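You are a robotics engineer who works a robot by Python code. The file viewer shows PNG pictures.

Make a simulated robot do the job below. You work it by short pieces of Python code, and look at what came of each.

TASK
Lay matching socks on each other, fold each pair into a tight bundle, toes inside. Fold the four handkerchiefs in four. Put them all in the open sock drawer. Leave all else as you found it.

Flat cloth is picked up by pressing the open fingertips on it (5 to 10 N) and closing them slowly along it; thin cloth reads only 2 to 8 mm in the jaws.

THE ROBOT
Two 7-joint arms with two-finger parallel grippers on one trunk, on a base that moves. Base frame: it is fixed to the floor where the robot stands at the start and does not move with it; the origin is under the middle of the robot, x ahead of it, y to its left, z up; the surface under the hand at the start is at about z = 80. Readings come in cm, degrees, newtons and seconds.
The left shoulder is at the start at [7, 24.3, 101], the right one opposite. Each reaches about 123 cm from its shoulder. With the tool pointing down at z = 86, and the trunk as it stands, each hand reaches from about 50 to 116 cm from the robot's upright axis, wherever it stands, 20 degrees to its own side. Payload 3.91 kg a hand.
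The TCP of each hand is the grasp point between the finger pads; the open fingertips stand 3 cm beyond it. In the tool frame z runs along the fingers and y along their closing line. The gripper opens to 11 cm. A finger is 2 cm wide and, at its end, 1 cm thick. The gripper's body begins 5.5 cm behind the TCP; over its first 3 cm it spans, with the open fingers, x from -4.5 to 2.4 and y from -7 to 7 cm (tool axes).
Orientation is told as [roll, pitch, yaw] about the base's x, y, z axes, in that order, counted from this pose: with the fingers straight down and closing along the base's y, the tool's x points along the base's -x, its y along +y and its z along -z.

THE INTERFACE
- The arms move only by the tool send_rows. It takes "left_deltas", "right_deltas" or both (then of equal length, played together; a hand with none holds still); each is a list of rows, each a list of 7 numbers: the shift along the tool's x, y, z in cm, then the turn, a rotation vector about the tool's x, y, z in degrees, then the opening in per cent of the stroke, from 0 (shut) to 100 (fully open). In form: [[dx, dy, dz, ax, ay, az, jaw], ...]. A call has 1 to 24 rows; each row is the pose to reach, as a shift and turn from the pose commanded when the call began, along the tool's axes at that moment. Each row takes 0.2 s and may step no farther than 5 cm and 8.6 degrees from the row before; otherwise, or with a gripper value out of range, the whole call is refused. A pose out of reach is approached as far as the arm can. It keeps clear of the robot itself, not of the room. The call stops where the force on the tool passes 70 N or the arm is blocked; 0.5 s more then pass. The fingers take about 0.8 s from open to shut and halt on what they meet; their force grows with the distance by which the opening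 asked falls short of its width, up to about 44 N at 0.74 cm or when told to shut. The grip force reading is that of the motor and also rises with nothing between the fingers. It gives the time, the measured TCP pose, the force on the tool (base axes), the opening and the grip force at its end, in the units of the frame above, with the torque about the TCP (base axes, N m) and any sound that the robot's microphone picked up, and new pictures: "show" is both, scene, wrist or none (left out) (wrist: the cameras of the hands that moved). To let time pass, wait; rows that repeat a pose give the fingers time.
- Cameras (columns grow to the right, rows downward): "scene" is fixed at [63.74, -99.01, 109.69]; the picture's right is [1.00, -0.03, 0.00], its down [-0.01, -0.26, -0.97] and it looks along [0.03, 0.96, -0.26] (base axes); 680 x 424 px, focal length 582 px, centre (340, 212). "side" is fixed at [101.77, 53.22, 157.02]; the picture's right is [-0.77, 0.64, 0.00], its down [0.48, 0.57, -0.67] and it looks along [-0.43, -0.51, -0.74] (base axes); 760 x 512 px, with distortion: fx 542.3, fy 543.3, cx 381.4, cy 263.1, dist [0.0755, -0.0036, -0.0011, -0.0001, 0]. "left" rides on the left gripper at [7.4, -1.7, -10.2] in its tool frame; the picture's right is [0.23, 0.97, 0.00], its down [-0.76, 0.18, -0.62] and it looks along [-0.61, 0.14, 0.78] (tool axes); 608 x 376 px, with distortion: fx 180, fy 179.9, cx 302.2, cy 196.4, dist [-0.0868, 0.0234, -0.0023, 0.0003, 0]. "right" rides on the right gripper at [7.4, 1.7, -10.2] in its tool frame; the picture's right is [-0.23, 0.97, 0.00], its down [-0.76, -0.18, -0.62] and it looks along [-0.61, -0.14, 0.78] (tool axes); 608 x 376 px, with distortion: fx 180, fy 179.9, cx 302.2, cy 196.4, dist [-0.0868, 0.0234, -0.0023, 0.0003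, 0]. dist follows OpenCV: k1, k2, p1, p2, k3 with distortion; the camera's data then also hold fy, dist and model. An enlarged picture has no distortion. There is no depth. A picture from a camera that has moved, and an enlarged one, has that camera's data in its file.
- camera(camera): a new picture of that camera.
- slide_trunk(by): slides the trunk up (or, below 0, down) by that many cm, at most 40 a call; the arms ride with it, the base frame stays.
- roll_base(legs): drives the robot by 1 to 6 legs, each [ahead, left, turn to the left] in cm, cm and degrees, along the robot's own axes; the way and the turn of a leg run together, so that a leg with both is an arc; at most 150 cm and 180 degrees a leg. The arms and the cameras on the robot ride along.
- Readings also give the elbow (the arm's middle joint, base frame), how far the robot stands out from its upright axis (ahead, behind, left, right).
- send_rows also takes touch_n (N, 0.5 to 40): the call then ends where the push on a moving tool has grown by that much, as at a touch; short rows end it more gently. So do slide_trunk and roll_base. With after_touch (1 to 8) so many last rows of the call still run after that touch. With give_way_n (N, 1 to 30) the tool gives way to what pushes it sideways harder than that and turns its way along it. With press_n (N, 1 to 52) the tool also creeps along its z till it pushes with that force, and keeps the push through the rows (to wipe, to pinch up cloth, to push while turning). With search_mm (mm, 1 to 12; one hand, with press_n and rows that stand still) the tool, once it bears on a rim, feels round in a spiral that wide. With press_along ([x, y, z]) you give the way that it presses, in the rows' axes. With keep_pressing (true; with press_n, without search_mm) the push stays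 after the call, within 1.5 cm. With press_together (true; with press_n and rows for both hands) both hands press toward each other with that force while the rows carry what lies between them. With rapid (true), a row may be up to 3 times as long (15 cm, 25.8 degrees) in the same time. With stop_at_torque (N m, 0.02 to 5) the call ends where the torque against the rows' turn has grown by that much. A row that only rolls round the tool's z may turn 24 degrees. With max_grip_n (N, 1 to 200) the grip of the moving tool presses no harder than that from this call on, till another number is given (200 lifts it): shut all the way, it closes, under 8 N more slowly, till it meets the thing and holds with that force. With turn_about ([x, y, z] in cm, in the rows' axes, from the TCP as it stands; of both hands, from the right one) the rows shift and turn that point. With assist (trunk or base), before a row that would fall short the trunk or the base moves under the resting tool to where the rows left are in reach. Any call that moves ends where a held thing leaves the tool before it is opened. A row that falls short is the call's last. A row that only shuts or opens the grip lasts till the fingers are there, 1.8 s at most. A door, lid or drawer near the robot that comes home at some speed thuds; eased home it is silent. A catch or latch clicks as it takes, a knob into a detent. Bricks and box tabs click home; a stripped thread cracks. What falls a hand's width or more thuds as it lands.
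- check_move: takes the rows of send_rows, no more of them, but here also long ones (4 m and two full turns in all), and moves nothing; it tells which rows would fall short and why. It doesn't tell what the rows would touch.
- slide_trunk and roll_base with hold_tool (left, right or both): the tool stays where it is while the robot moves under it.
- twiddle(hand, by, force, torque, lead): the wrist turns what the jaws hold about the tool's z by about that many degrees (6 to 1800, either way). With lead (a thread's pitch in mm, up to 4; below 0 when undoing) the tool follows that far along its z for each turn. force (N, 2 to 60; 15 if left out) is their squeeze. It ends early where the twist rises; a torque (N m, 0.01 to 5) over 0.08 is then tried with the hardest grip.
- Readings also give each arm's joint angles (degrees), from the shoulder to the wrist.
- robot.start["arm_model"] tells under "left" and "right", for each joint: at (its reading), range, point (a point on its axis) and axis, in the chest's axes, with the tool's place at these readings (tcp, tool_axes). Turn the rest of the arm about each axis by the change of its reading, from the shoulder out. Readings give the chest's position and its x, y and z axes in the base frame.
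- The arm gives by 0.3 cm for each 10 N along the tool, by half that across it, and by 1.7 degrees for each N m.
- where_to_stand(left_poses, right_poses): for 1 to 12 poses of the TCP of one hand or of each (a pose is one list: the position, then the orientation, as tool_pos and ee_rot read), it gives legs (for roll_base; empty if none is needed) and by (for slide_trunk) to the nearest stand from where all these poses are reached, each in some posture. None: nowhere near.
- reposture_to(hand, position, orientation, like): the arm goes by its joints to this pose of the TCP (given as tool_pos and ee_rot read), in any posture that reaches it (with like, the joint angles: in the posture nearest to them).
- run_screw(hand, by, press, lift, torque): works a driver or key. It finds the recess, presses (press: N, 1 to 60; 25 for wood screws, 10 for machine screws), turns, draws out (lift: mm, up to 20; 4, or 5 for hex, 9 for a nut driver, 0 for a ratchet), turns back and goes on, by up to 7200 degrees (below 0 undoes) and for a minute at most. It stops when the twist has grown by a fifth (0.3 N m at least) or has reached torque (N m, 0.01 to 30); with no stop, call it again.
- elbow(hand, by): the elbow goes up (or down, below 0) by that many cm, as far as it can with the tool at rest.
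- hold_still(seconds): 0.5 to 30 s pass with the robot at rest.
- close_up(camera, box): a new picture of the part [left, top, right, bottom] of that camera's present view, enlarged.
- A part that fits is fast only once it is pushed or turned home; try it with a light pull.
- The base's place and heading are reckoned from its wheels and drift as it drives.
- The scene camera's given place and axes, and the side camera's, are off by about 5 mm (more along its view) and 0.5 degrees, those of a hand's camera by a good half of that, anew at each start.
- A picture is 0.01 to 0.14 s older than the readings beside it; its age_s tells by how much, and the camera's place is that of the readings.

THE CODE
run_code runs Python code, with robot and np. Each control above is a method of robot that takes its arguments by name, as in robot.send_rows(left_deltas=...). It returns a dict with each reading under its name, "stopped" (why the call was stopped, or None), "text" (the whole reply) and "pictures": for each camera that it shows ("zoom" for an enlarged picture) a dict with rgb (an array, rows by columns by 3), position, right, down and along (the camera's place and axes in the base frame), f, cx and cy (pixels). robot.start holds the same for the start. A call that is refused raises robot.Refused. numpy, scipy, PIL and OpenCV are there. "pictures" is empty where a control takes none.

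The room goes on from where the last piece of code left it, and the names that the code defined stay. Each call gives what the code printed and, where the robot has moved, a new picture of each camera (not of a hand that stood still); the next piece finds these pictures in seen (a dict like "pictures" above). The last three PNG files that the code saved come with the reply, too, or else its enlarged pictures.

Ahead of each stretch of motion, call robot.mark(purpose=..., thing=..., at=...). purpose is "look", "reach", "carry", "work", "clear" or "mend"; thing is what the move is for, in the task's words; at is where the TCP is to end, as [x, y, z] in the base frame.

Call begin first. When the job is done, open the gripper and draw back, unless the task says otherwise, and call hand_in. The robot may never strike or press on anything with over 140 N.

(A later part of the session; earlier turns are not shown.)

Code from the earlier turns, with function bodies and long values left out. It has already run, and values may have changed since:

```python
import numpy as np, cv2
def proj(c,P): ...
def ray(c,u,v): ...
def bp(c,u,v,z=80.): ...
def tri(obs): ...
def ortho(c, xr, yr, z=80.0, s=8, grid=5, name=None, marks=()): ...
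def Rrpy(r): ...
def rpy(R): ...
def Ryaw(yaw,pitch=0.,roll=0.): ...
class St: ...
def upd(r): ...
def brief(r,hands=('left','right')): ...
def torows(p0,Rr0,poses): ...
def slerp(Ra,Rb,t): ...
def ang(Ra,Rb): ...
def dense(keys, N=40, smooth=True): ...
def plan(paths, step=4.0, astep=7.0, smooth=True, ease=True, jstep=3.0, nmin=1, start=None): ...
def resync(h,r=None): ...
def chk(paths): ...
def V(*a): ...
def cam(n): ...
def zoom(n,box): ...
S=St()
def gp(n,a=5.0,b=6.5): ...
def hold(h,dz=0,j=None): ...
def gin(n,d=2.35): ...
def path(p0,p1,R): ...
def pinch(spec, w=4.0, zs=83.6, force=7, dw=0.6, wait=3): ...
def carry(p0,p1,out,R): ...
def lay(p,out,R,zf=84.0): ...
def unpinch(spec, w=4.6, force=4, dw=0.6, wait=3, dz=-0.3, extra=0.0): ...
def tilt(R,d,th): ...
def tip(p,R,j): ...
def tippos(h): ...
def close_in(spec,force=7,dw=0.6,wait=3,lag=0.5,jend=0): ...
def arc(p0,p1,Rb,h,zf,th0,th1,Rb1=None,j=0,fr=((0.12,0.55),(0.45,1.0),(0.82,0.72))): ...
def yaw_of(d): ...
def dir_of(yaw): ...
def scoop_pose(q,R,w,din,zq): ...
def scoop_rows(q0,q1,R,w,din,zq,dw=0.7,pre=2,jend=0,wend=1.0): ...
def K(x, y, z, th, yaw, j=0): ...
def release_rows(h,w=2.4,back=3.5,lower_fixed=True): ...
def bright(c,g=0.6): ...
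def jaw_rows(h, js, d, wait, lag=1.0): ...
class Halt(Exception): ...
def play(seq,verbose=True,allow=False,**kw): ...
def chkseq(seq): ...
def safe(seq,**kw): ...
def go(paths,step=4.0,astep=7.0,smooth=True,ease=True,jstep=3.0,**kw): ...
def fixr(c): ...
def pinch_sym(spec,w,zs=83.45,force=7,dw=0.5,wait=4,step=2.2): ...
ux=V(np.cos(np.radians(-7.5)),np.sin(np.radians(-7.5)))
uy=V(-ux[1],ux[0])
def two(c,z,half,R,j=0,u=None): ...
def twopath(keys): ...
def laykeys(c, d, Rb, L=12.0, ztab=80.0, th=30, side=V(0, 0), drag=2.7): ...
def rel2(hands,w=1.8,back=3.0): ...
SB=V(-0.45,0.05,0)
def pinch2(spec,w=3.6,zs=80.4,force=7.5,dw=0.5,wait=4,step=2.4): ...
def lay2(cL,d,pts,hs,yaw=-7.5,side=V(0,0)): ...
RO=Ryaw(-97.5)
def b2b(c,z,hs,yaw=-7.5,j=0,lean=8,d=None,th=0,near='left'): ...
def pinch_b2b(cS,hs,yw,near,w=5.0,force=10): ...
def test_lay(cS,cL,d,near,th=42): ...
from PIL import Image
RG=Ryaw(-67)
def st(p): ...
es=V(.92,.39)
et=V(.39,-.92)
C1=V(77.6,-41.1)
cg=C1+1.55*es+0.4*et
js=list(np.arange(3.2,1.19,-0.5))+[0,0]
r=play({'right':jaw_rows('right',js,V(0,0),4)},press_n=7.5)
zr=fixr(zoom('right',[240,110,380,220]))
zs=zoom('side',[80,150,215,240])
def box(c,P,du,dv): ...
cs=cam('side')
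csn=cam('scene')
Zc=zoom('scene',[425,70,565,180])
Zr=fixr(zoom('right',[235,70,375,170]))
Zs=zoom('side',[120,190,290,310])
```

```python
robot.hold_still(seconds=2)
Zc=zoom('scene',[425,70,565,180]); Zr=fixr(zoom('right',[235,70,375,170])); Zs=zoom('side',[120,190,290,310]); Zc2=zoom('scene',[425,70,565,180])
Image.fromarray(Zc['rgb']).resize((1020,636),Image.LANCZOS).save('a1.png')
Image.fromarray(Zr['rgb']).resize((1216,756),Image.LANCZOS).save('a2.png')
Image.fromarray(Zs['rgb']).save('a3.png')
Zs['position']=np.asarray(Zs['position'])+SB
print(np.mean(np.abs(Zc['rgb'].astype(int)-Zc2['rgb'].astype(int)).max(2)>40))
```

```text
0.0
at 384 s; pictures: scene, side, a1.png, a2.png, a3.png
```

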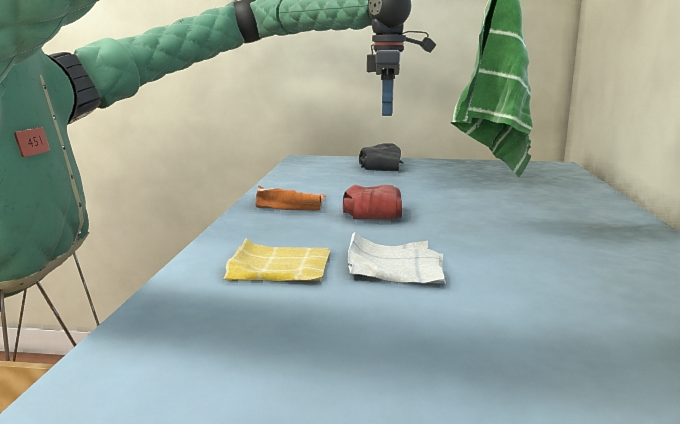

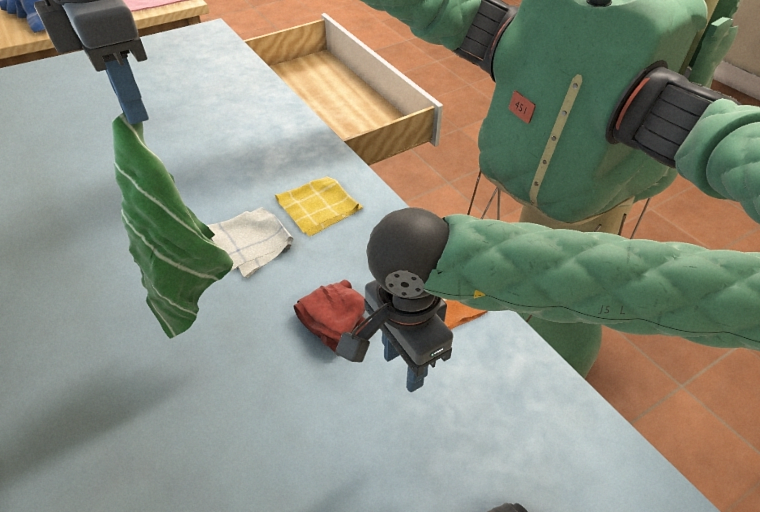

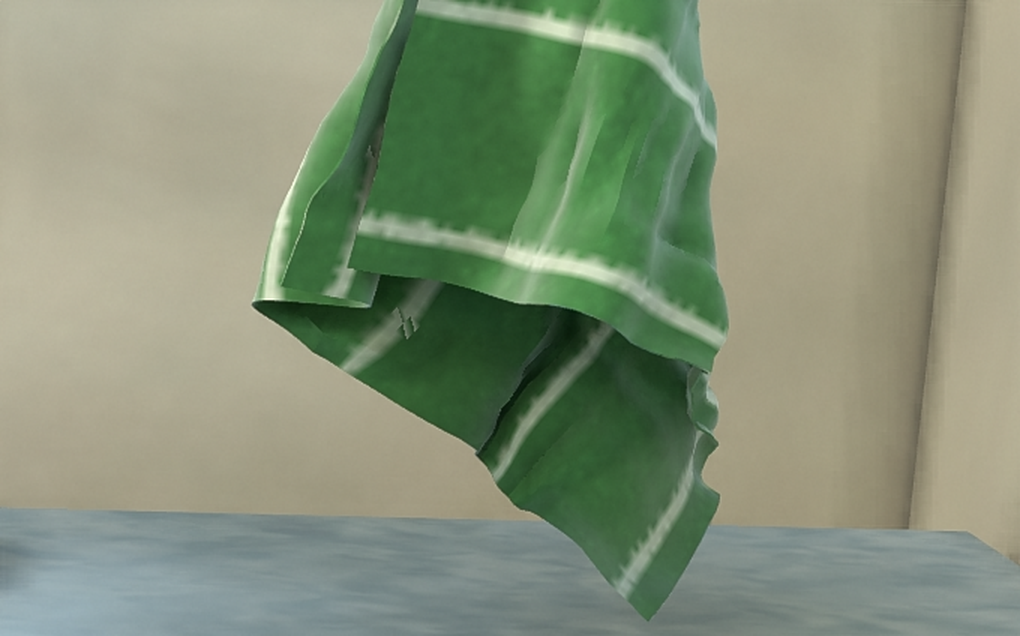

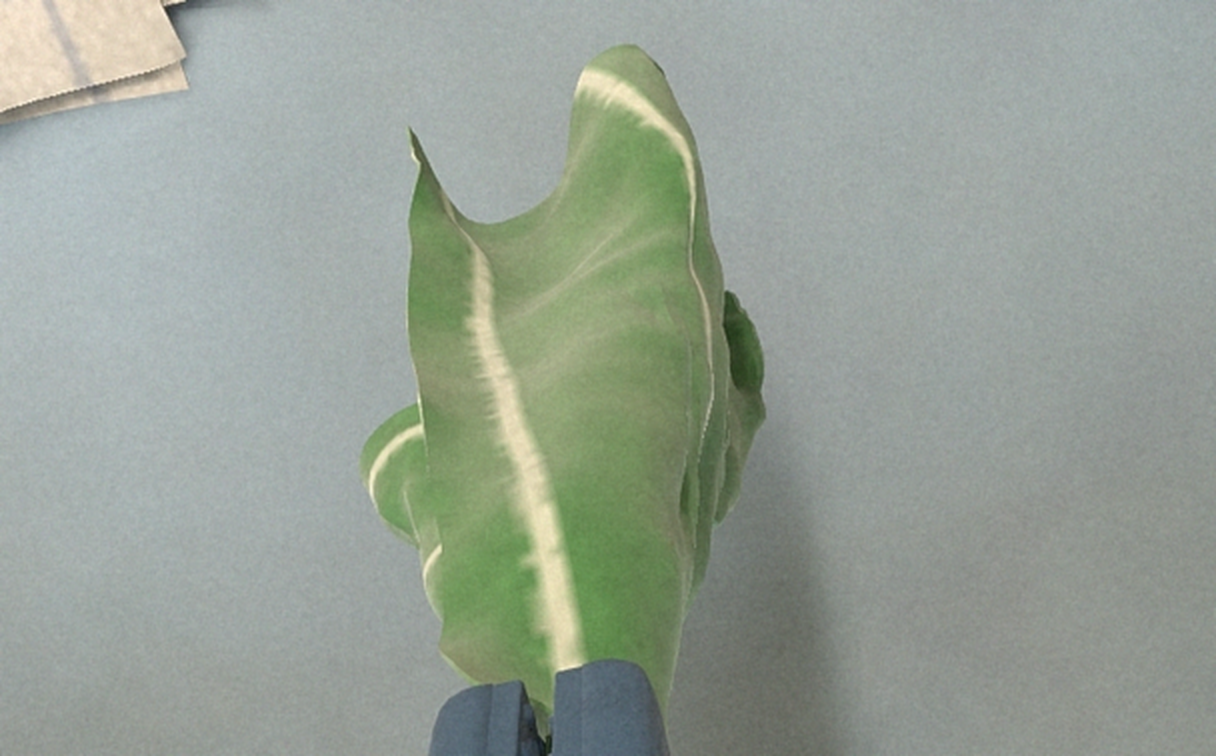

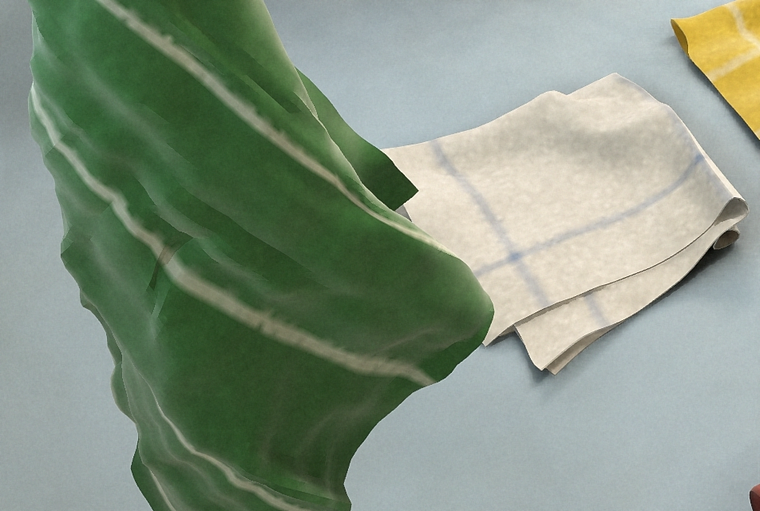

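```python
C4,e=tri([(Zc,283/1.5,286/1.5),(Zr,410/2,128/2),(Zs,417,191)]); print('C4',C4,e)
print('C4 w/o scene',tri([(Zr,410/2,128/2),(Zs,417,191)]))
print('lobe',tri([(Zc,253/1.5,302/1.5),(Zr,625/2,45/2),(Zs,493,315)]))
print('valley',tri([(Zc,372/1.5,305/1.5),(Zr,490/2,223/2)]))
print('C3 lobe',tri([(Zc,520/1.5,302/1.5),(Zr,361/2,460/2)]))
print('edge kink',tri([(Zc,303/1.5,208/1.5),(Zr,408/2,225/2),(Zs,383,148)]))
from numpy.linalg import norm
o_,d_=np.asarray(Zc['position']),ray(Zc,349/1.5,268/1.5)
print(d_)
d_=d_[1] if isinstance(d_,tuple) else d_
for y in (-11,-10,-9,-8,-7,-6):
    P=o_+d_*(y-o_[1])/d_[1]; print(np.round(P,1),np.round(np.array(proj(Zr,P))*2), norm(P-tippos('right')))
```

```text
C4 [83.73173137 -6.94411102 99.58905725] [array([-16.8,   3.9]), array([5.5, 5.6]), array([-14.1,  -3.1])]
C4 w/o scene (array([83.35999595, -7.12033761, 99.04307395]), [array([-0.1, -2.9]), array([-3.4,  0.4])])
lobe (array([84.14885224, -1.49167436, 98.37304093]), [array([-15. ,   7.5]), array([9.1, 5.2]), array([-15.4,  -9.3])])
valley (array([86.50535621, -6.3095025 , 99.08069717]), [array([-13.2,   1.7]), array([ 1.8, 12.1])])
C3 lobe (array([ 89.71511937, -11.56676991,  99.8424153 ]), [array([ 3.1, -0.8]), array([-0.4, -2.3])])
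edge kink (array([ 84.56246715,  -7.31700584, 101.80495661]), [array([-5. ,  1.8]), array([  2.1, -12.9]), array([-22.2,  -0.8])])
[ 0.23583149  0.96669953 -0.09937571]
[ 85.2 -11.  100.6] [292. 281.] 22.28273135170013
[ 85.5 -10.  100.5] [334. 274.] 22.09938135984869
[ 85.7  -9.  100.4] [376. 268.] 21.963272983024805
[ 85.9  -8.  100.3] [418. 261.] 21.87528805315623
[ 86.2  -7.  100.2] [460. 254.] 21.836008296689755
[ 86.4  -6.  100.1] [502. 248.] 21.845696438898443
at 384 s; pictures: none, as the robot has not moved
```

```python
for px in [(410,128),(432,175),(455,210),(490,223),(550,198),(572,130)]: print(px,np.round(bp(Zr,px[0]/2,px[1]/2,98.9),1))
C4=V(83.4,-7.1,99.1)
yg=4; dg=V(np.cos(np.radians(yg)),np.sin(np.radians(yg)))
Rg=tilt(Ryaw(yg),dg,70); n_=Rg[:,2]; eu=-Rg[:,0]
pre=C4+1.1*eu-3.5*n_
keys=[tip(V(74,19,98),tilt(Ryaw(-125),V(1,0),15),3.5),tip(V(72,7,100),tilt(Ryaw(-60),V(1,0),42),3),tip(pre-4*n_+V(0,1,0),tilt(Ryaw(yg-12),dg,65),2.6),tip(pre,Rg,2.6)]
seq=plan({'left':keys},4.5,8.2); print(len(seq['left']),chkseq(seq))
robot.mark(purpose='reach',thing='green handkerchief',at=list(np.round(C4-1.7*n_,1)))
r=safe(seq)
print(r['left_elbow'] if 'left_elbow' in r else r.keys())
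Zl=zoom('left',[235,90,375,200]); Image.fromarray(Zl['rgb']).resize((1216,756),Image.LANCZOS).save('a1.png')
Zc=zoom('scene',[400,70,540,160]); Image.fromarray(Zc['rgb']).resize((1020,636),Image.LANCZOS).save('a2.png')
Zr=fixr(zoom('right',[235,40,375,140])); Image.fromarray(Zr['rgb']).resize((1216,756),Image.LANCZOS).save('a3.png')
```

```text
(410, 128) [83.5 -7.2 98.9]
(432, 175) [84.5 -7.1 98.9]
(455, 210) [85.4 -6.9 98.9]
(490, 223) [86.  -6.2 98.9]
(550, 198) [86.  -4.6 98.9]
(572, 130) [84.9 -3.6 98.9]
CHECK: left hand would fall short: row 22, 23, 24 (row 22: joint 7 at its end (1 is at the shoulder); short by 0.5 cm and 110.0 degrees; another posture of the arm reaches the last pose; with assist the robot looks for a place from which the rows are in reach)
26 False
CHECK: left hand would fall short: row 22, 23, 24 (row 22: joint 7 at its end (1 is at the shoulder); short by 0.5 cm and 110.0 degrees; another posture of the arm reaches the last pose; with assist the robot looks for a place from which the rows are in reach)
Traceback (most recent call last):
  File "code113", line 9, in <module>
    r=safe(seq)
  File "code36", line 30, in safe
    if not chkseq(seq): raise Halt('check')
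                        ^^^^^^^^^^^^^^^^^^^
Halt: check
at 384 s; pictures: scene, side
```

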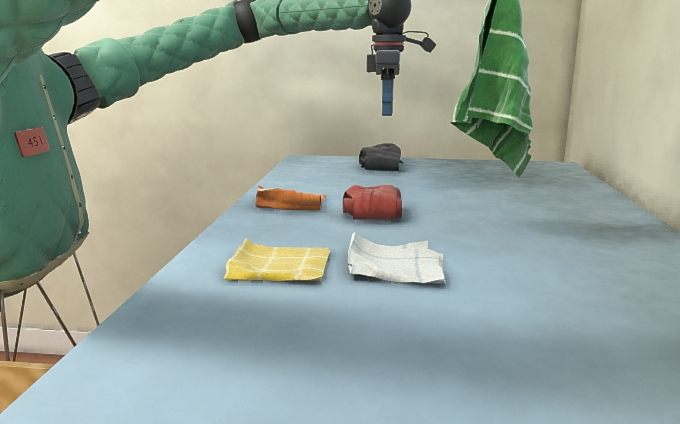

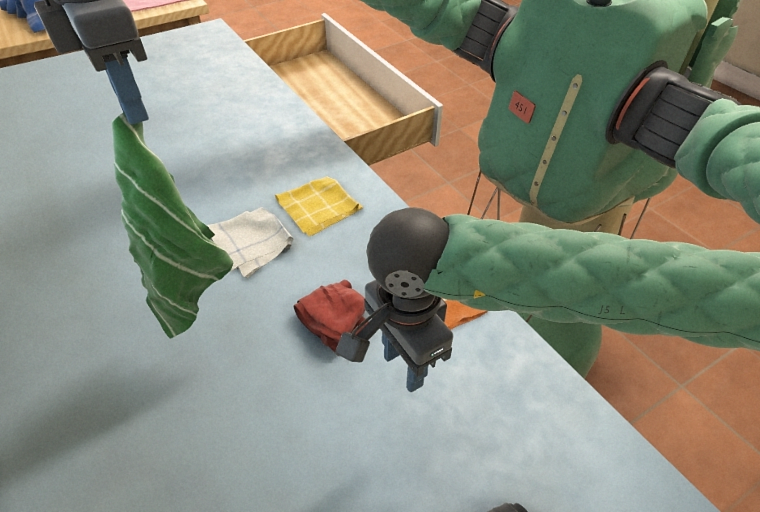

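```python
def unwrap(rows):
    out=[];pv=np.zeros(3)
    for r_ in rows:
        r_=list(r_); v=np.array(r_[3:6]); a=norm(v)
        if a>1e-6:
            v2=v-360*v/a
            if norm(v2-pv)<norm(v-pv): v=v2
        pv=v; r_[3:6]=[float(x) for x in v]; out.append(r_)
    return out
def chkseq(seq):
    n=len(next(iter(seq.values()))); idx=np.unique(np.linspace(0,n-1,min(n,24)).round().astype(int))
    args={h+'_deltas':unwrap(torows(S.cp[h],S.cR[h],[seq[h][i] for i in idx])) for h in seq}
    t=robot.check_move(**args)['text']
    ok='every row is in reach' in t
    if not ok: print('CHECK:',t)
    return ok
print(chkseq(seq)); print(S.q)
print(np.round(unwrap(torows(S.cp['left'],S.cR['left'],seq['left']))[-8:],1))
```

```text
True
{'left': [117.4, 50.1, -106.8, 103.7, 107.1, -90.1, -136.4], 'right': [123.4, 17.7, -99.1, 62.4, -62.7, 105.4, -126.3]}
[[  -2.2   25.    -3.8  -56.5   27.  -130.5   26.2]
 [  -1.2   27.5   -4.1  -63.8   25.8 -135.3   25.7]
 [  -0.2   29.8   -4.5  -71.4   24.5 -139.9   25.2]
 [   0.9   31.8   -4.7  -79.1   23.1 -144.2   24.6]
 [   1.8   33.2   -4.9  -87.1   21.4 -148.2   24.1]
 [   2.7   33.8   -5.   -95.4   19.1 -151.7   23.6]
 [   5.1   34.1   -4.2 -104.1   13.8 -154.    23.6]
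 [   6.2   34.    -3.4 -108.5   10.9 -154.9   23.6]]
at 384 s; pictures: scene, side
```

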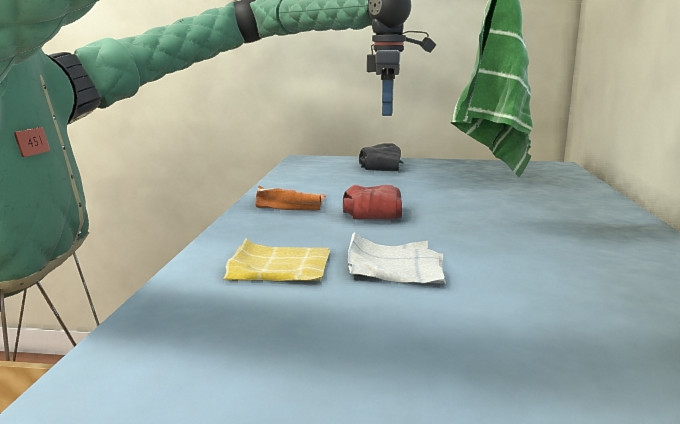

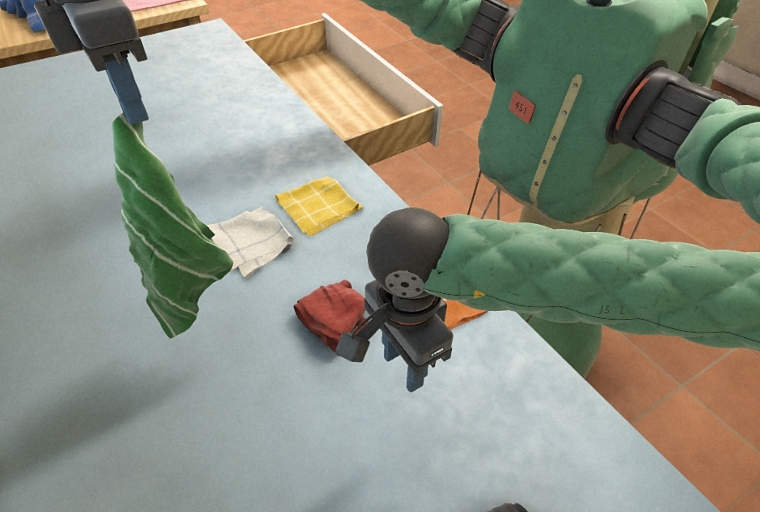

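```python
robot.mark(purpose='reach',thing='green handkerchief',at=list(np.round(C4-1.7*n_,1)))
r=safe(seq)
print(S.q)
Zl=zoom('left',[235,90,375,200]); Image.fromarray(Zl['rgb']).resize((1216,756),Image.LANCZOS).save('a1.png')
Zc=zoom('scene',[400,70,540,160]); Image.fromarray(Zc['rgb']).resize((1020,636),Image.LANCZOS).save('a2.png')
Zr=fixr(zoom('right',[235,40,375,140])); Image.fromarray(Zr['rgb']).resize((1216,756),Image.LANCZOS).save('a3.png')
```

```text
t=391.7 stop=None
  L p=[77.65, -7.59, 102.29] rot=[0.1, -70.2, 3.8] F=[-1.7, -0.9, -3.5] w=2.6 g=0.1
  left joints allow a turn about the tool's z of: [310.0, -150.0]
{'left': [111.6, 20.9, -102.9, 115.5, 36.2, -89.9, 103.5], 'right': [123.4, 17.5, -98.9, 62.2, -62.6, 105.4, -126.4]}
at 392 s; pictures: scene, left, side, a1.png, a2.png, a3.png
```

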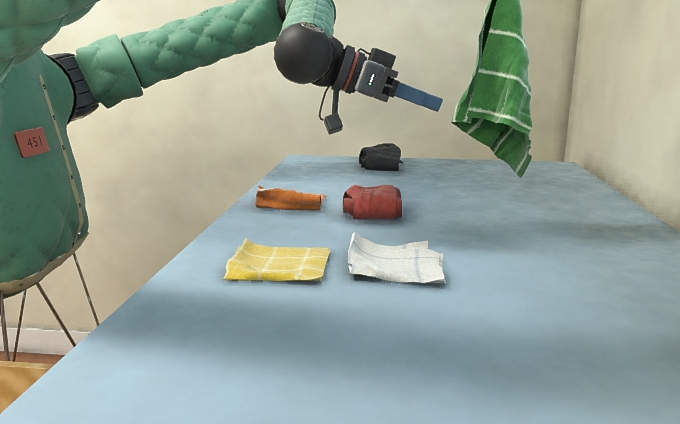

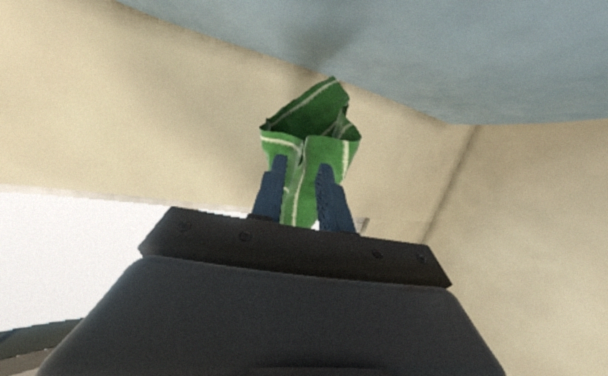

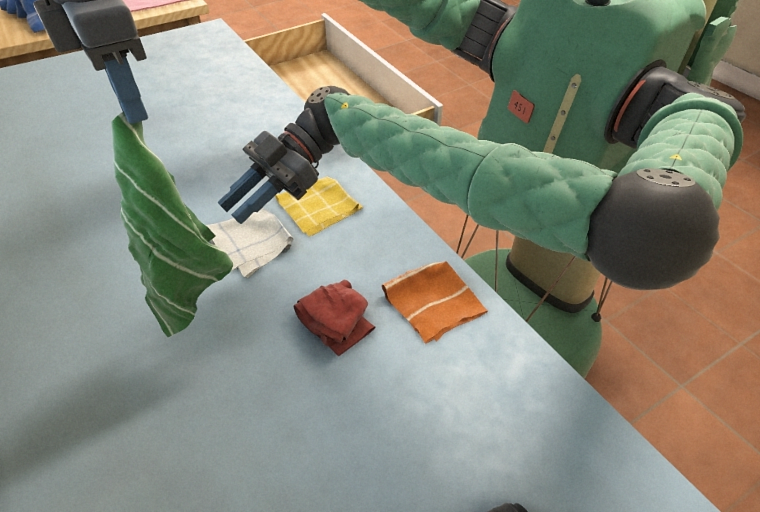

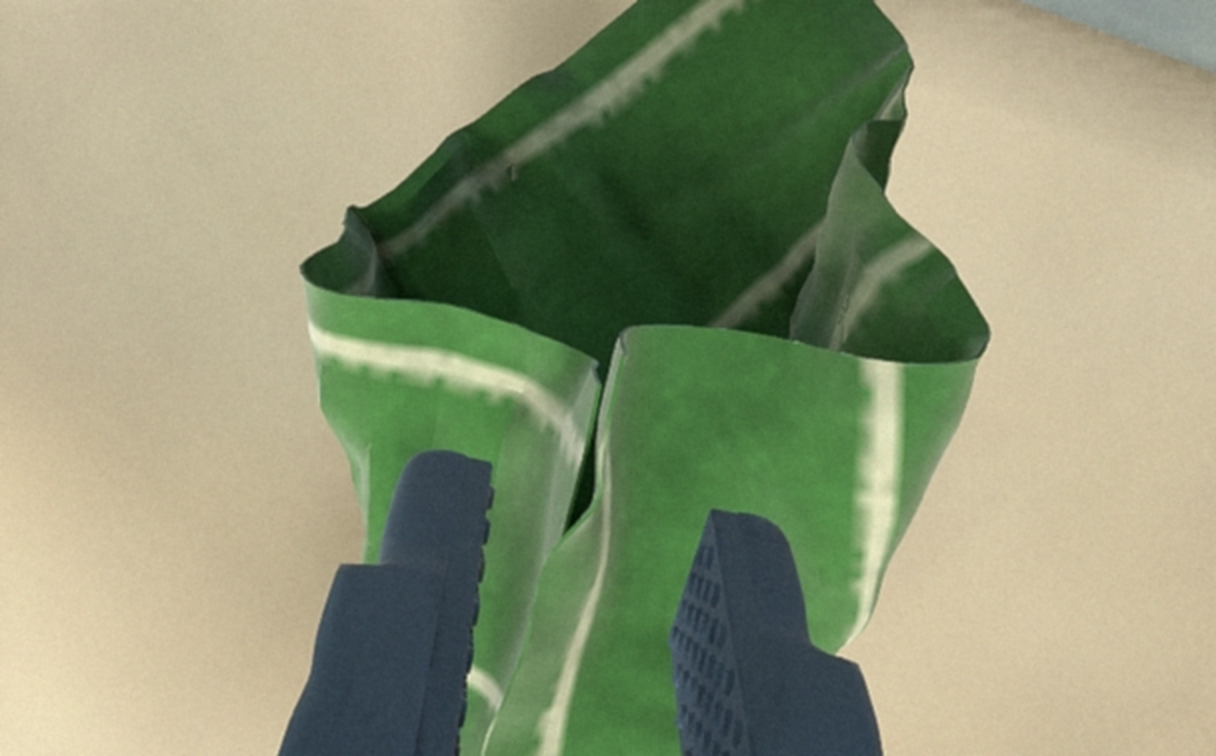

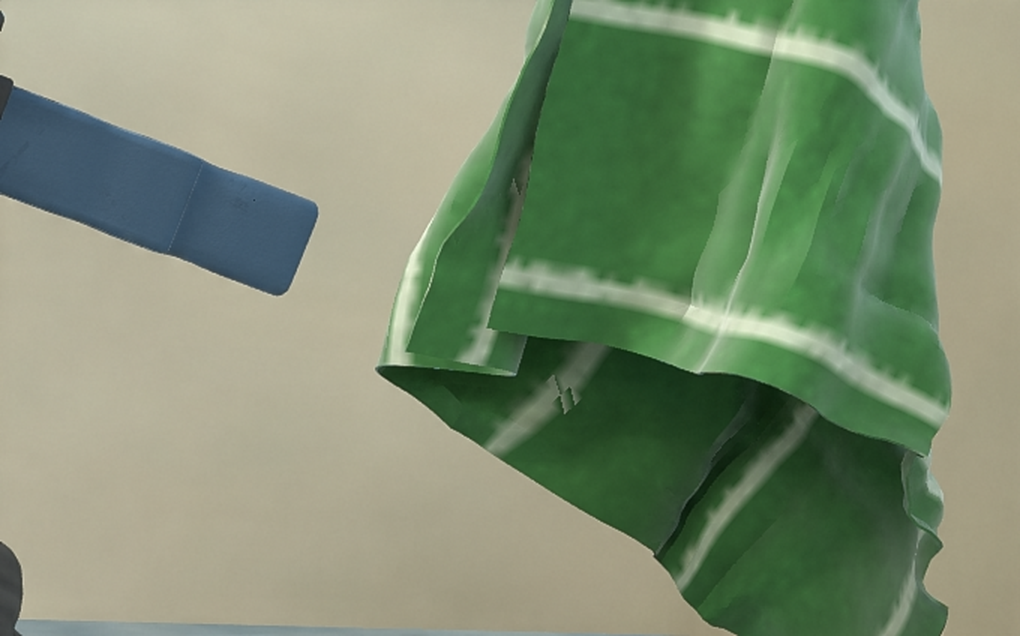

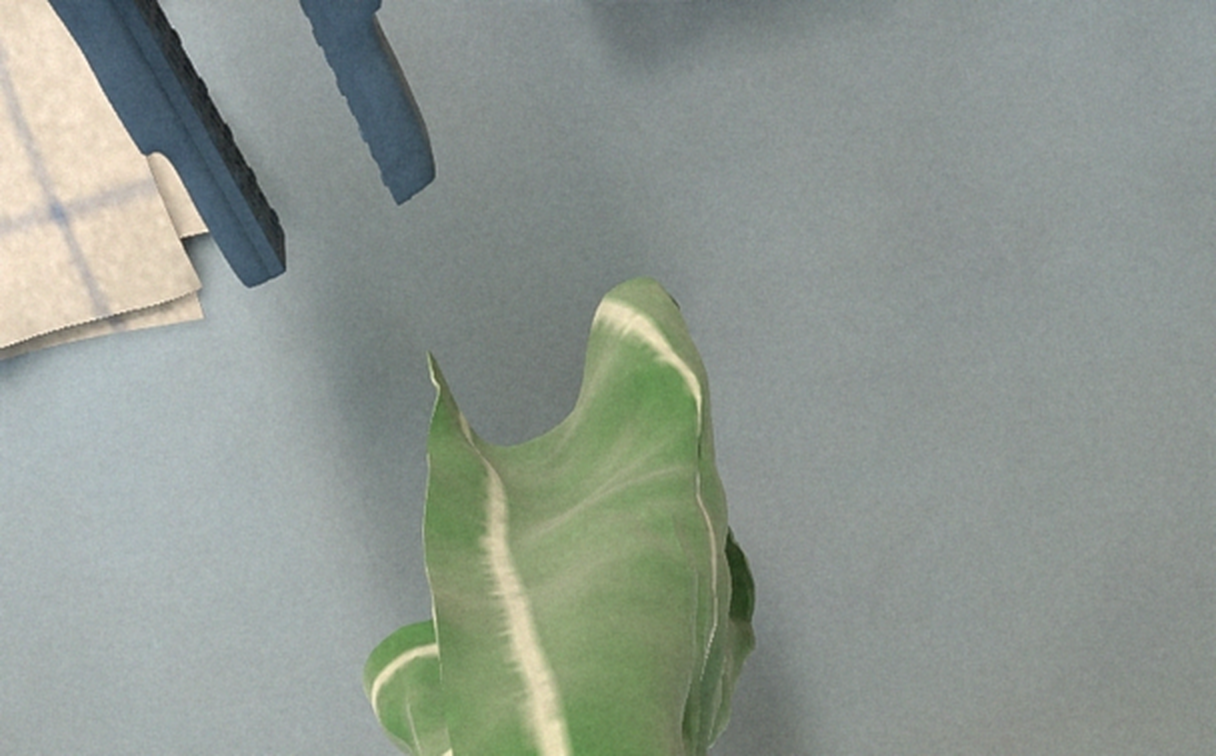

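```python
T=tippos('left'); Rl=S.R['left']
def tl(P): return np.round(Rl.T@(np.asarray(P)-T),2)
# calibrate scene zoom by the near fingertip
Pf=T+Rl@V(0,-2.2,-0.1); print('finger in scene',np.array(proj(Zc,Pf))*1.5)
off=np.array(proj(Zc,Pf))-V(301,251)/1.5
def sc(u,v): return (Zc,u/1.5+off[0],v/1.5+off[1])
for nm,l_,s_ in [('C4',(620,335),(407,351)),('C3',(597,362),(490,328)),('kink',(592,505),(442,243))]:
    P,e=tri([(Zl,l_[0]/2,l_[1]/2),sc(*s_)]); print(nm,tl(P),e)
P,e=tri([(Zl,620/2,335/2),(Zr,430/2,352/2)]); print(tl(P),e)
```

```text
finger in scene [260.64019478 290.62144064]
C4 [1.38 0.08 3.7 ] [array([-0.4,  4.9]), array([-0. ,  4.1])]
C3 [0.3  0.01 5.29] [array([-0.4,  5. ]), array([0.1, 4.6])]
kink [-1.17  0.28  3.56] [array([-0.1,  1.5]), array([0.2, 1.4])]
[1.5  0.15 3.81] [array([2.6, 0.2]), array([-1.2,  1. ])]
at 392 s; pictures: none, as the robot has not moved
```

```python
Rg=S.cR['left']; T0=S.cp['left']+3*Rg[:,2]
go({'left':[tip(T0+Rg@V(0.25,0.15,4.7),Rg,2.0)]},step=1.8)
Zl=zoom('left',[255,110,355,190]); Image.fromarray(Zl['rgb']).resize((1216,756),Image.LANCZOS).save('a1.png')
Zc=zoom('scene',[425,85,505,140]); Image.fromarray(Zc['rgb']).resize((1020,636),Image.LANCZOS).save('a2.png')
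Zr=fixr(zoom('right',[245,60,335,120])); Image.fromarray(Zr['rgb']).save('a3.png')
```

```text
t=392.9 stop=None
  L p=[82.02, -7.15, 100.48] rot=[0.4, -70.0, 3.7] F=[-1.7, -0.8, -3.7] w=2.0 g=0.1
  left joints allow a turn about the tool's z of: [310.0, -150.0]
at 393 s; pictures: scene, left, side, a1.png, a2.png, a3.png
```

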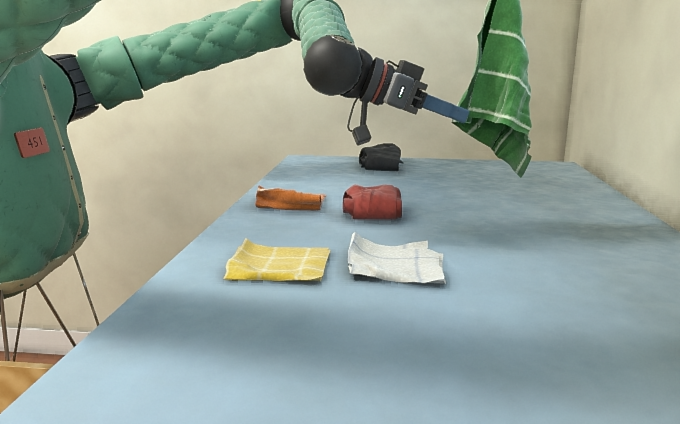

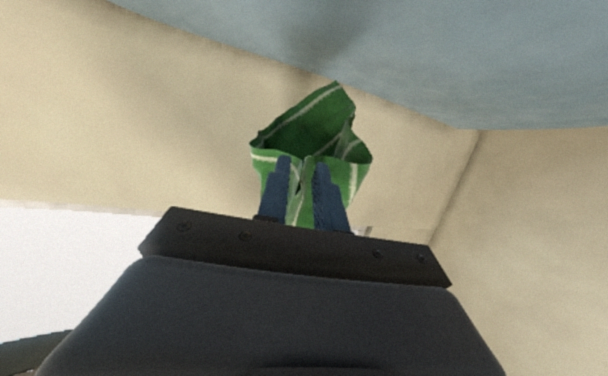

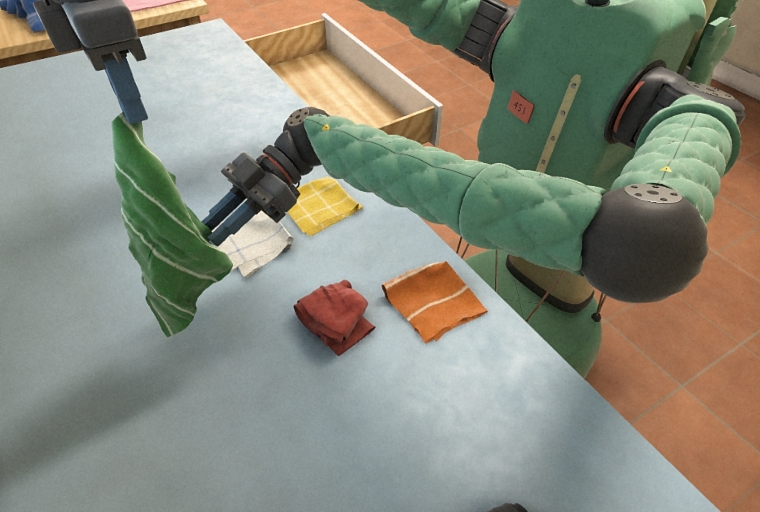

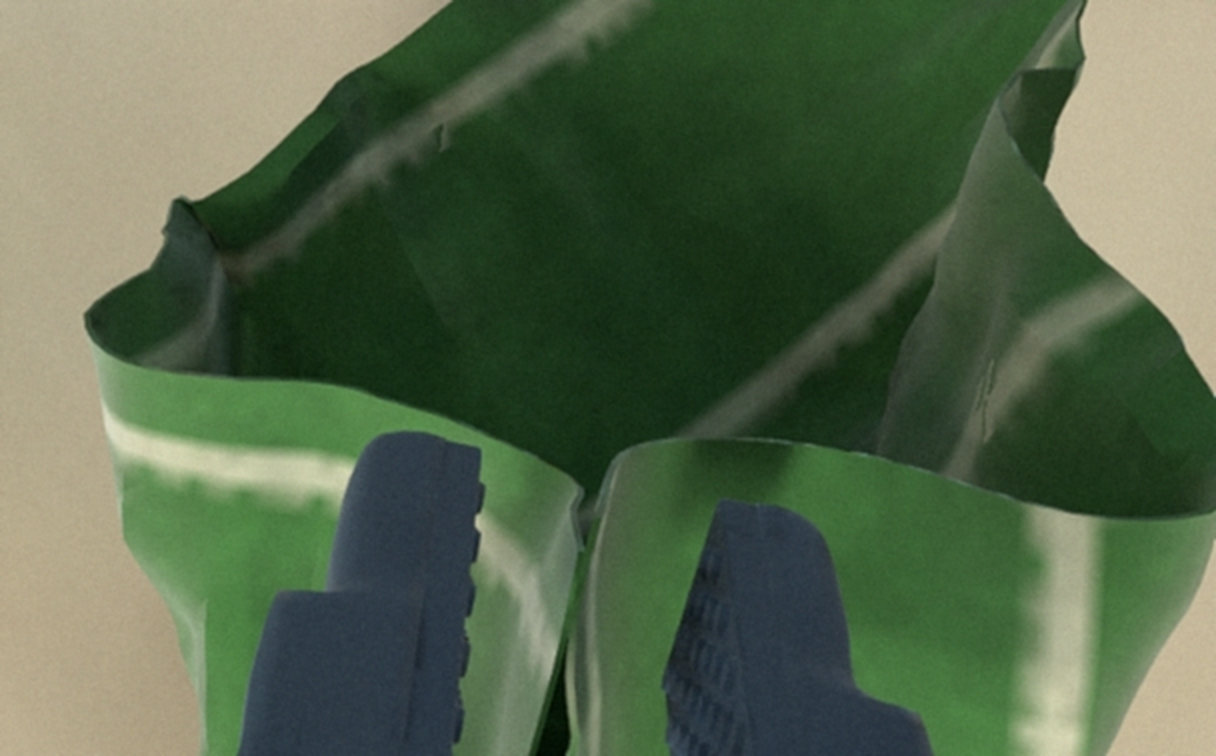

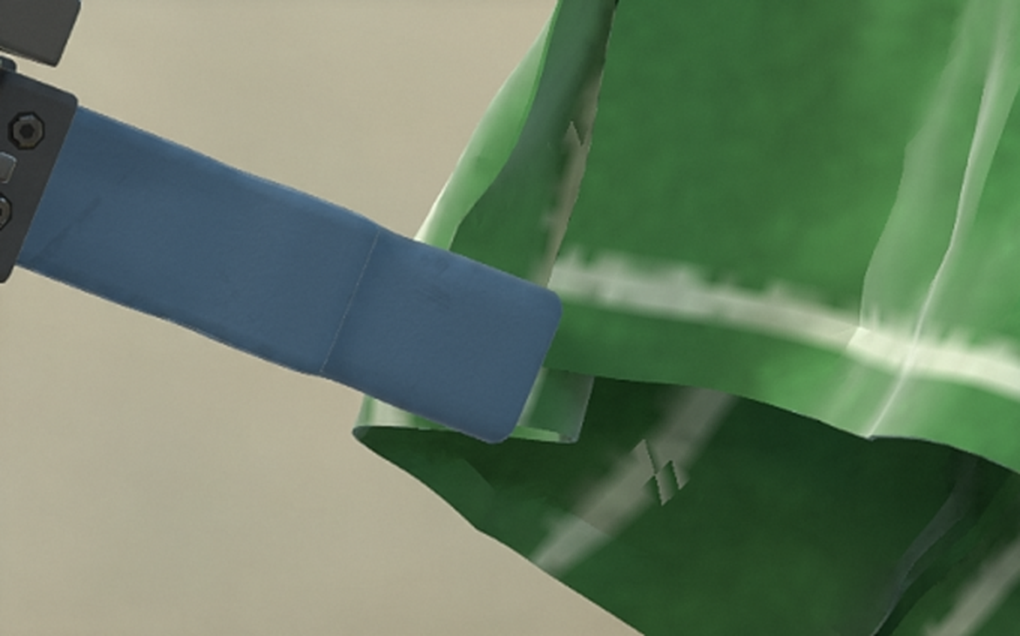

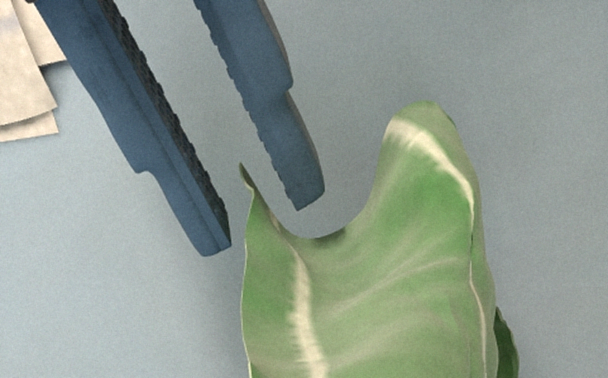

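```python
robot.mark(purpose='work',thing='green handkerchief',at=[79,-5,103])
play({'left':[hold('left',j=1.0),hold('left',j=0)],'right':[hold('right',j=0)]*2},max_grip_n=200)
print(S.w)
def Re(az,phi,lean=0):
    yw=az-180; R=tilt(Ryaw(yw),V(np.cos(np.radians(yw)),np.sin(np.radians(yw))),90-phi) if phi<89.99 else Ryaw(yw)
    return tilt(R,ux,lean) if lean else R
def ee(az,phi,L): 
    a,p=np.radians(az),np.radians(phi); return L*V(np.sin(p)*np.cos(a),np.sin(p)*np.sin(a),-np.cos(p))
TR=tippos('right'); print(TR,tippos('left'),norm(TR-tippos('left')))
RR=Ryaw(-7.5)
go({'left':[tip(TR+ee(184,19,22.6),Re(182,24),0),tip(TR+ee(160,32,22.5),Re(162,34),0)]},step=3,astep=7)
Zc=zoom('scene',[380,0,600,180]); Image.fromarray(Zc['rgb']).resize((1020,636),Image.LANCZOS).save('a2.png')
```

```text
t=394.5 stop=None
  L p=[81.94, -7.11, 100.51] rot=[0.5, -70.1, 3.6] F=[-1.6, -1.0, -3.6] w=0.18 g=44.5
  R p=[88.16, -5.11, 124.85] rot=[0.2, 0.0, -7.6] F=[0.4, 0.2, -0.3] w=0.22 g=5.7
  left joints allow a turn about the tool's z of: [310.0, -150.0] | right joints allow a turn about the tool's z of: [310.0, -40.0]
{'left': 0.18, 'right': 0.22}
[ 88.16138498  -5.09962004 121.85001828] [84.75354702 -6.90675526 99.48890023] 22.691379366283822
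t=396.9 stop=None
  L p=[74.54, -0.28, 104.41] rot=[-0.1, -56.1, -18.1] F=[-1.7, -1.3, -2.7] w=0.15 g=44.3
  left joints allow a turn about the tool's z of: [290.0, -170.0]
at 397 s; pictures: scene, left, side, a2.png
```

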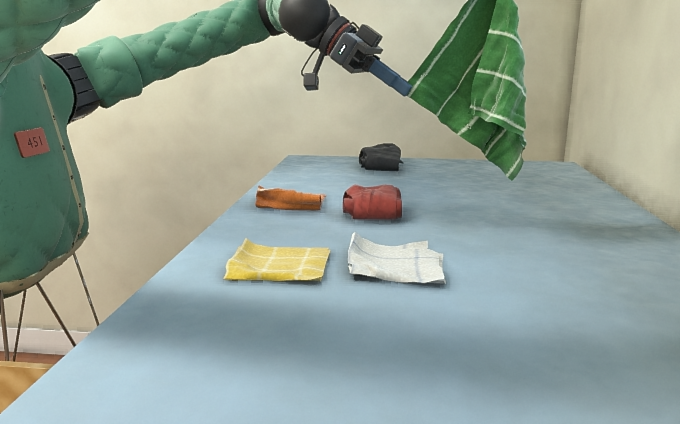

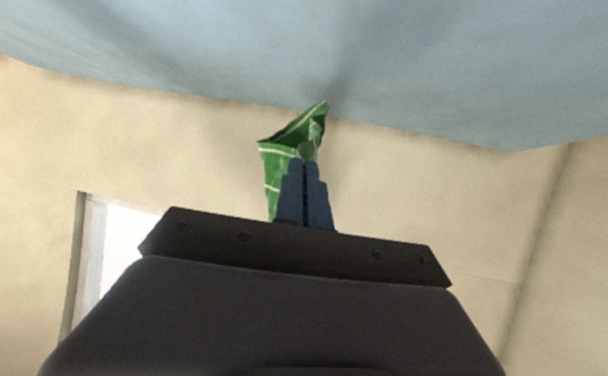

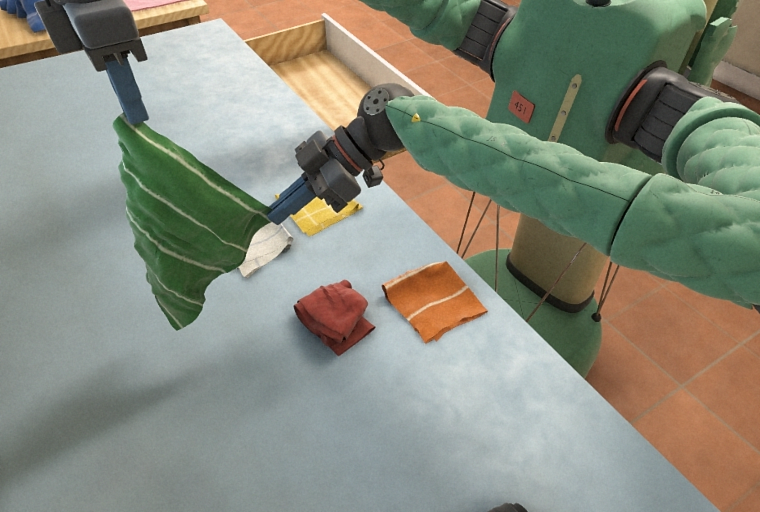

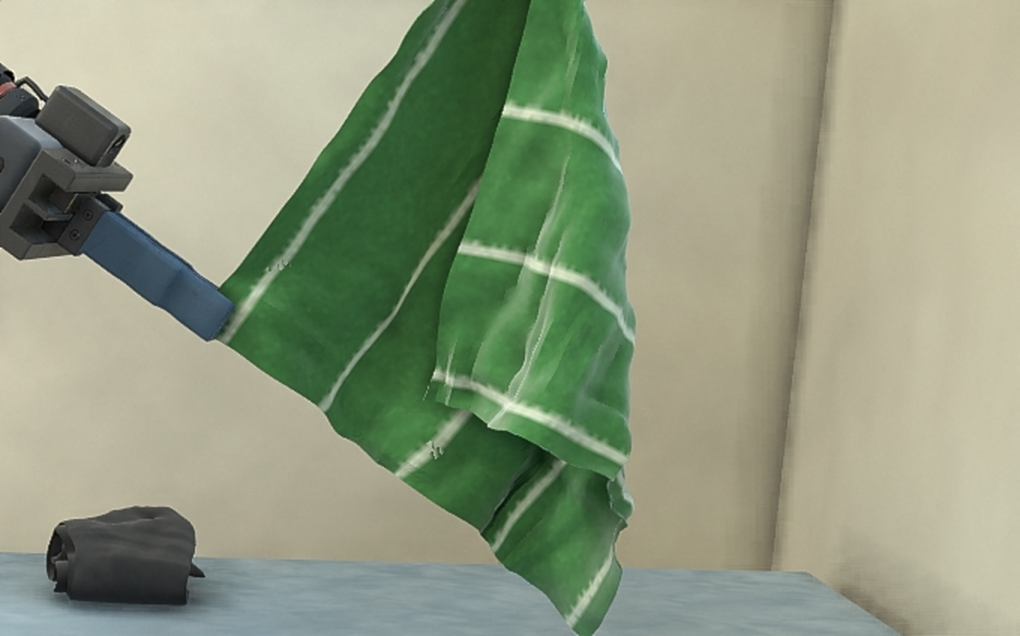

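```python
cEnd=V(82,6.5); cS=cEnd+28.8*ux; hsG=11.25
def gpose(c,z,th,j=0):
    return tip(V(*(c+hsG*uy),z),tilt(RO,ux,th),j),tip(V(*(c-hsG*uy),z),tilt(RR,ux,th),j)
TRe=V(*(cS-hsG*uy),109.5)
keys=[]
for f,az,phi,lean in [(0.15,135,45,2),(0.45,108,62,7),(0.8,90,79,12),(1,82.5,90,15)]:
    t=TR+(TRe-TR)*V(f,f,f**1.3)
    keys.append((tip(t+ee(az,phi,22.5),Re(az,phi,lean),0),tip(t,tilt(RR,ux,lean),0)))
LG=[(1.5,106.5),(7.5,100.3),(15,93.5),(22,87.8),(27.5,84),(29,82.3),(28.8,81)]
lay=[gpose(cS-s*ux,z,15) for s,z in LG]
print(chkseq(plan(twopath(keys+lay),4,8)))
seq=plan(twopath(keys),3.5,7); print(len(seq['left']), max(norm((a[0]+3*a[1][:,2])-(b[0]+3*b[1][:,2])) for a,b in zip(seq['left'],seq['right'])))
robot.mark(purpose='work',thing='green handkerchief',at=list(np.round(keys[-1][0][0],1)))
safe(seq)
cs=cam('side'); Zs=zoom('side',box(cs,V(110,2,96),190,130)); Image.fromarray(Zs['rgb']).save('a1.png')
```

```text
True
16 22.66075984954632
t=402.3 stop=None
  L p=[111.26, 13.87, 112.6] rot=[14.7, 0.0, -97.5] F=[-0.5, -0.5, -0.4] w=0.15 g=43.8
  R p=[108.49, -8.48, 112.22] rot=[0.2, -14.8, -7.7] F=[0.4, 0.2, -0.1] w=0.22 g=6.5
  left joints allow a turn about the tool's z of: [90.0, -250.0] | right joints allow a turn about the tool's z of: [320.0, -20.0]
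at 403 s; pictures: scene, right, left, side, a1.png
```

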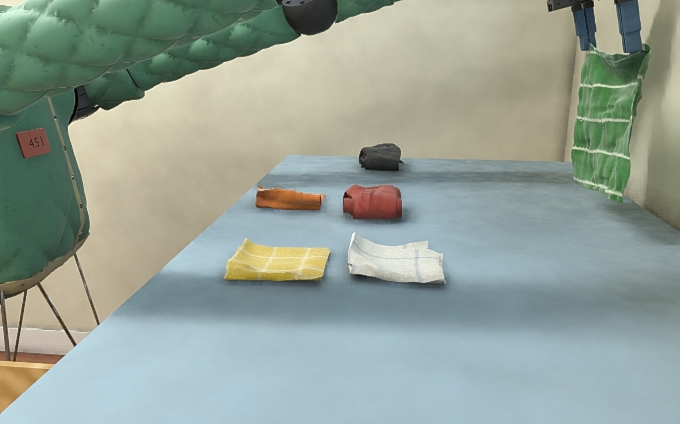

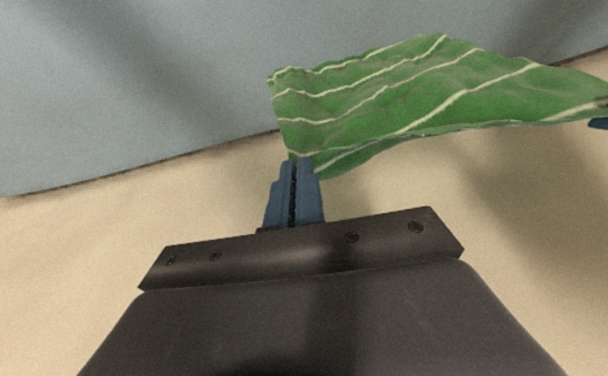

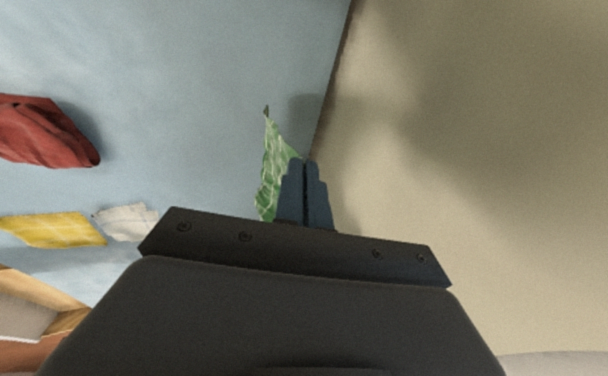

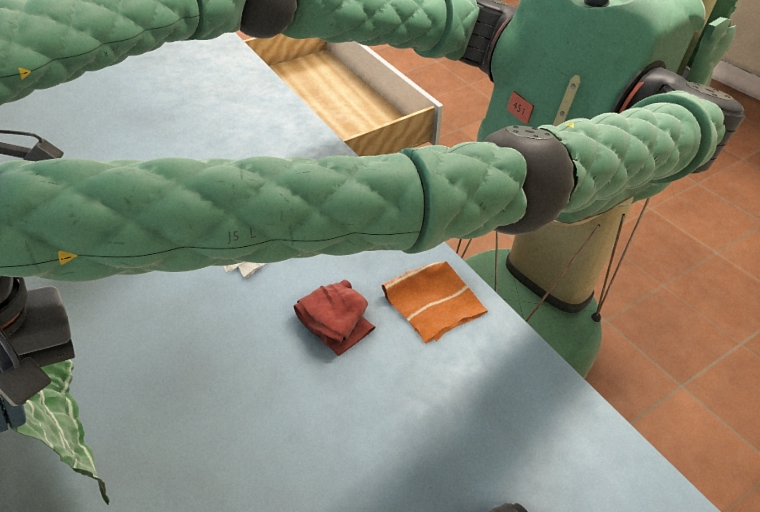

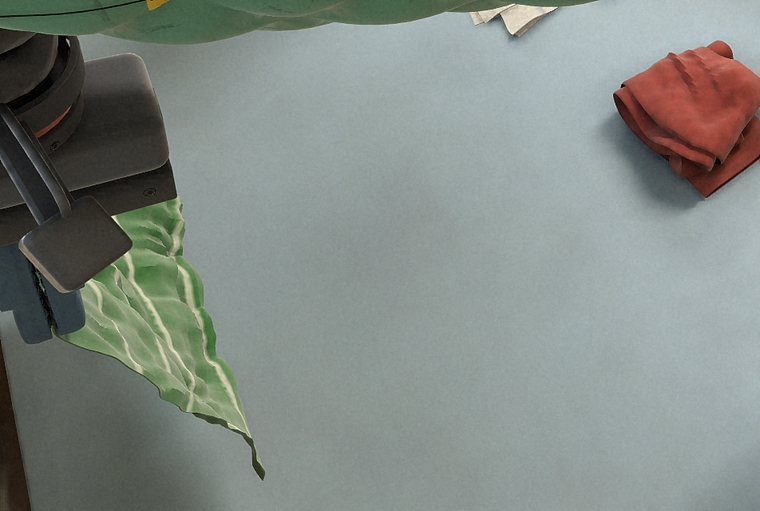

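```python
hsG=11.4
def gpose(c,z,thl,thr,j=0):
    return tip(V(*(c+hsG*uy),z),tilt(RO,ux,thl),j),tip(V(*(c-hsG*uy),z),tilt(RR,ux,thr),j)
LG=[(0.8,106.5,15,15),(7,100.3,17,14),(15,93.5,19,12),(22,87.8,21,9),(27.5,84,22,6),(29.3,82.3,22,4),(29.3,81.2,22,3)]
lay=[gpose(cS-s*ux,z,a,b) for s,z,a,b in LG]
robot.mark(purpose='carry',thing='green handkerchief',at=list(np.round(lay[-1][0][0],1)))
go(twopath(lay),step=3.2)
cs=cam('side'); cl=cam('left'); cr=fixr(cam('right'))
Zc=zoom('scene',[380,150,680,260]); Image.fromarray(Zc['rgb']).resize((1020,636),Image.LANCZOS).save('a2.png')
Zs=zoom('side',box(cs,V(94,5,80),170,115)); Image.fromarray(Zs['rgb']).save('a1.png')
```

```text
t=407.6 stop=None
  L p=[81.97, 17.96, 83.92] rot=[22.1, 0.2, -97.5] F=[-0.4, -0.8, -0.9] w=0.15 g=43.9
  R p=[80.0, -4.82, 84.01] rot=[0.2, -3.0, -7.9] F=[0.2, 0.4, -0.1] w=0.22 g=6.3
  left joints allow a turn about the tool's z of: [140.0, -200.0] | right joints allow a turn about the tool's z of: [290.0, -60.0]
at 408 s; pictures: scene, right, left, side, a2.png, a1.png
```

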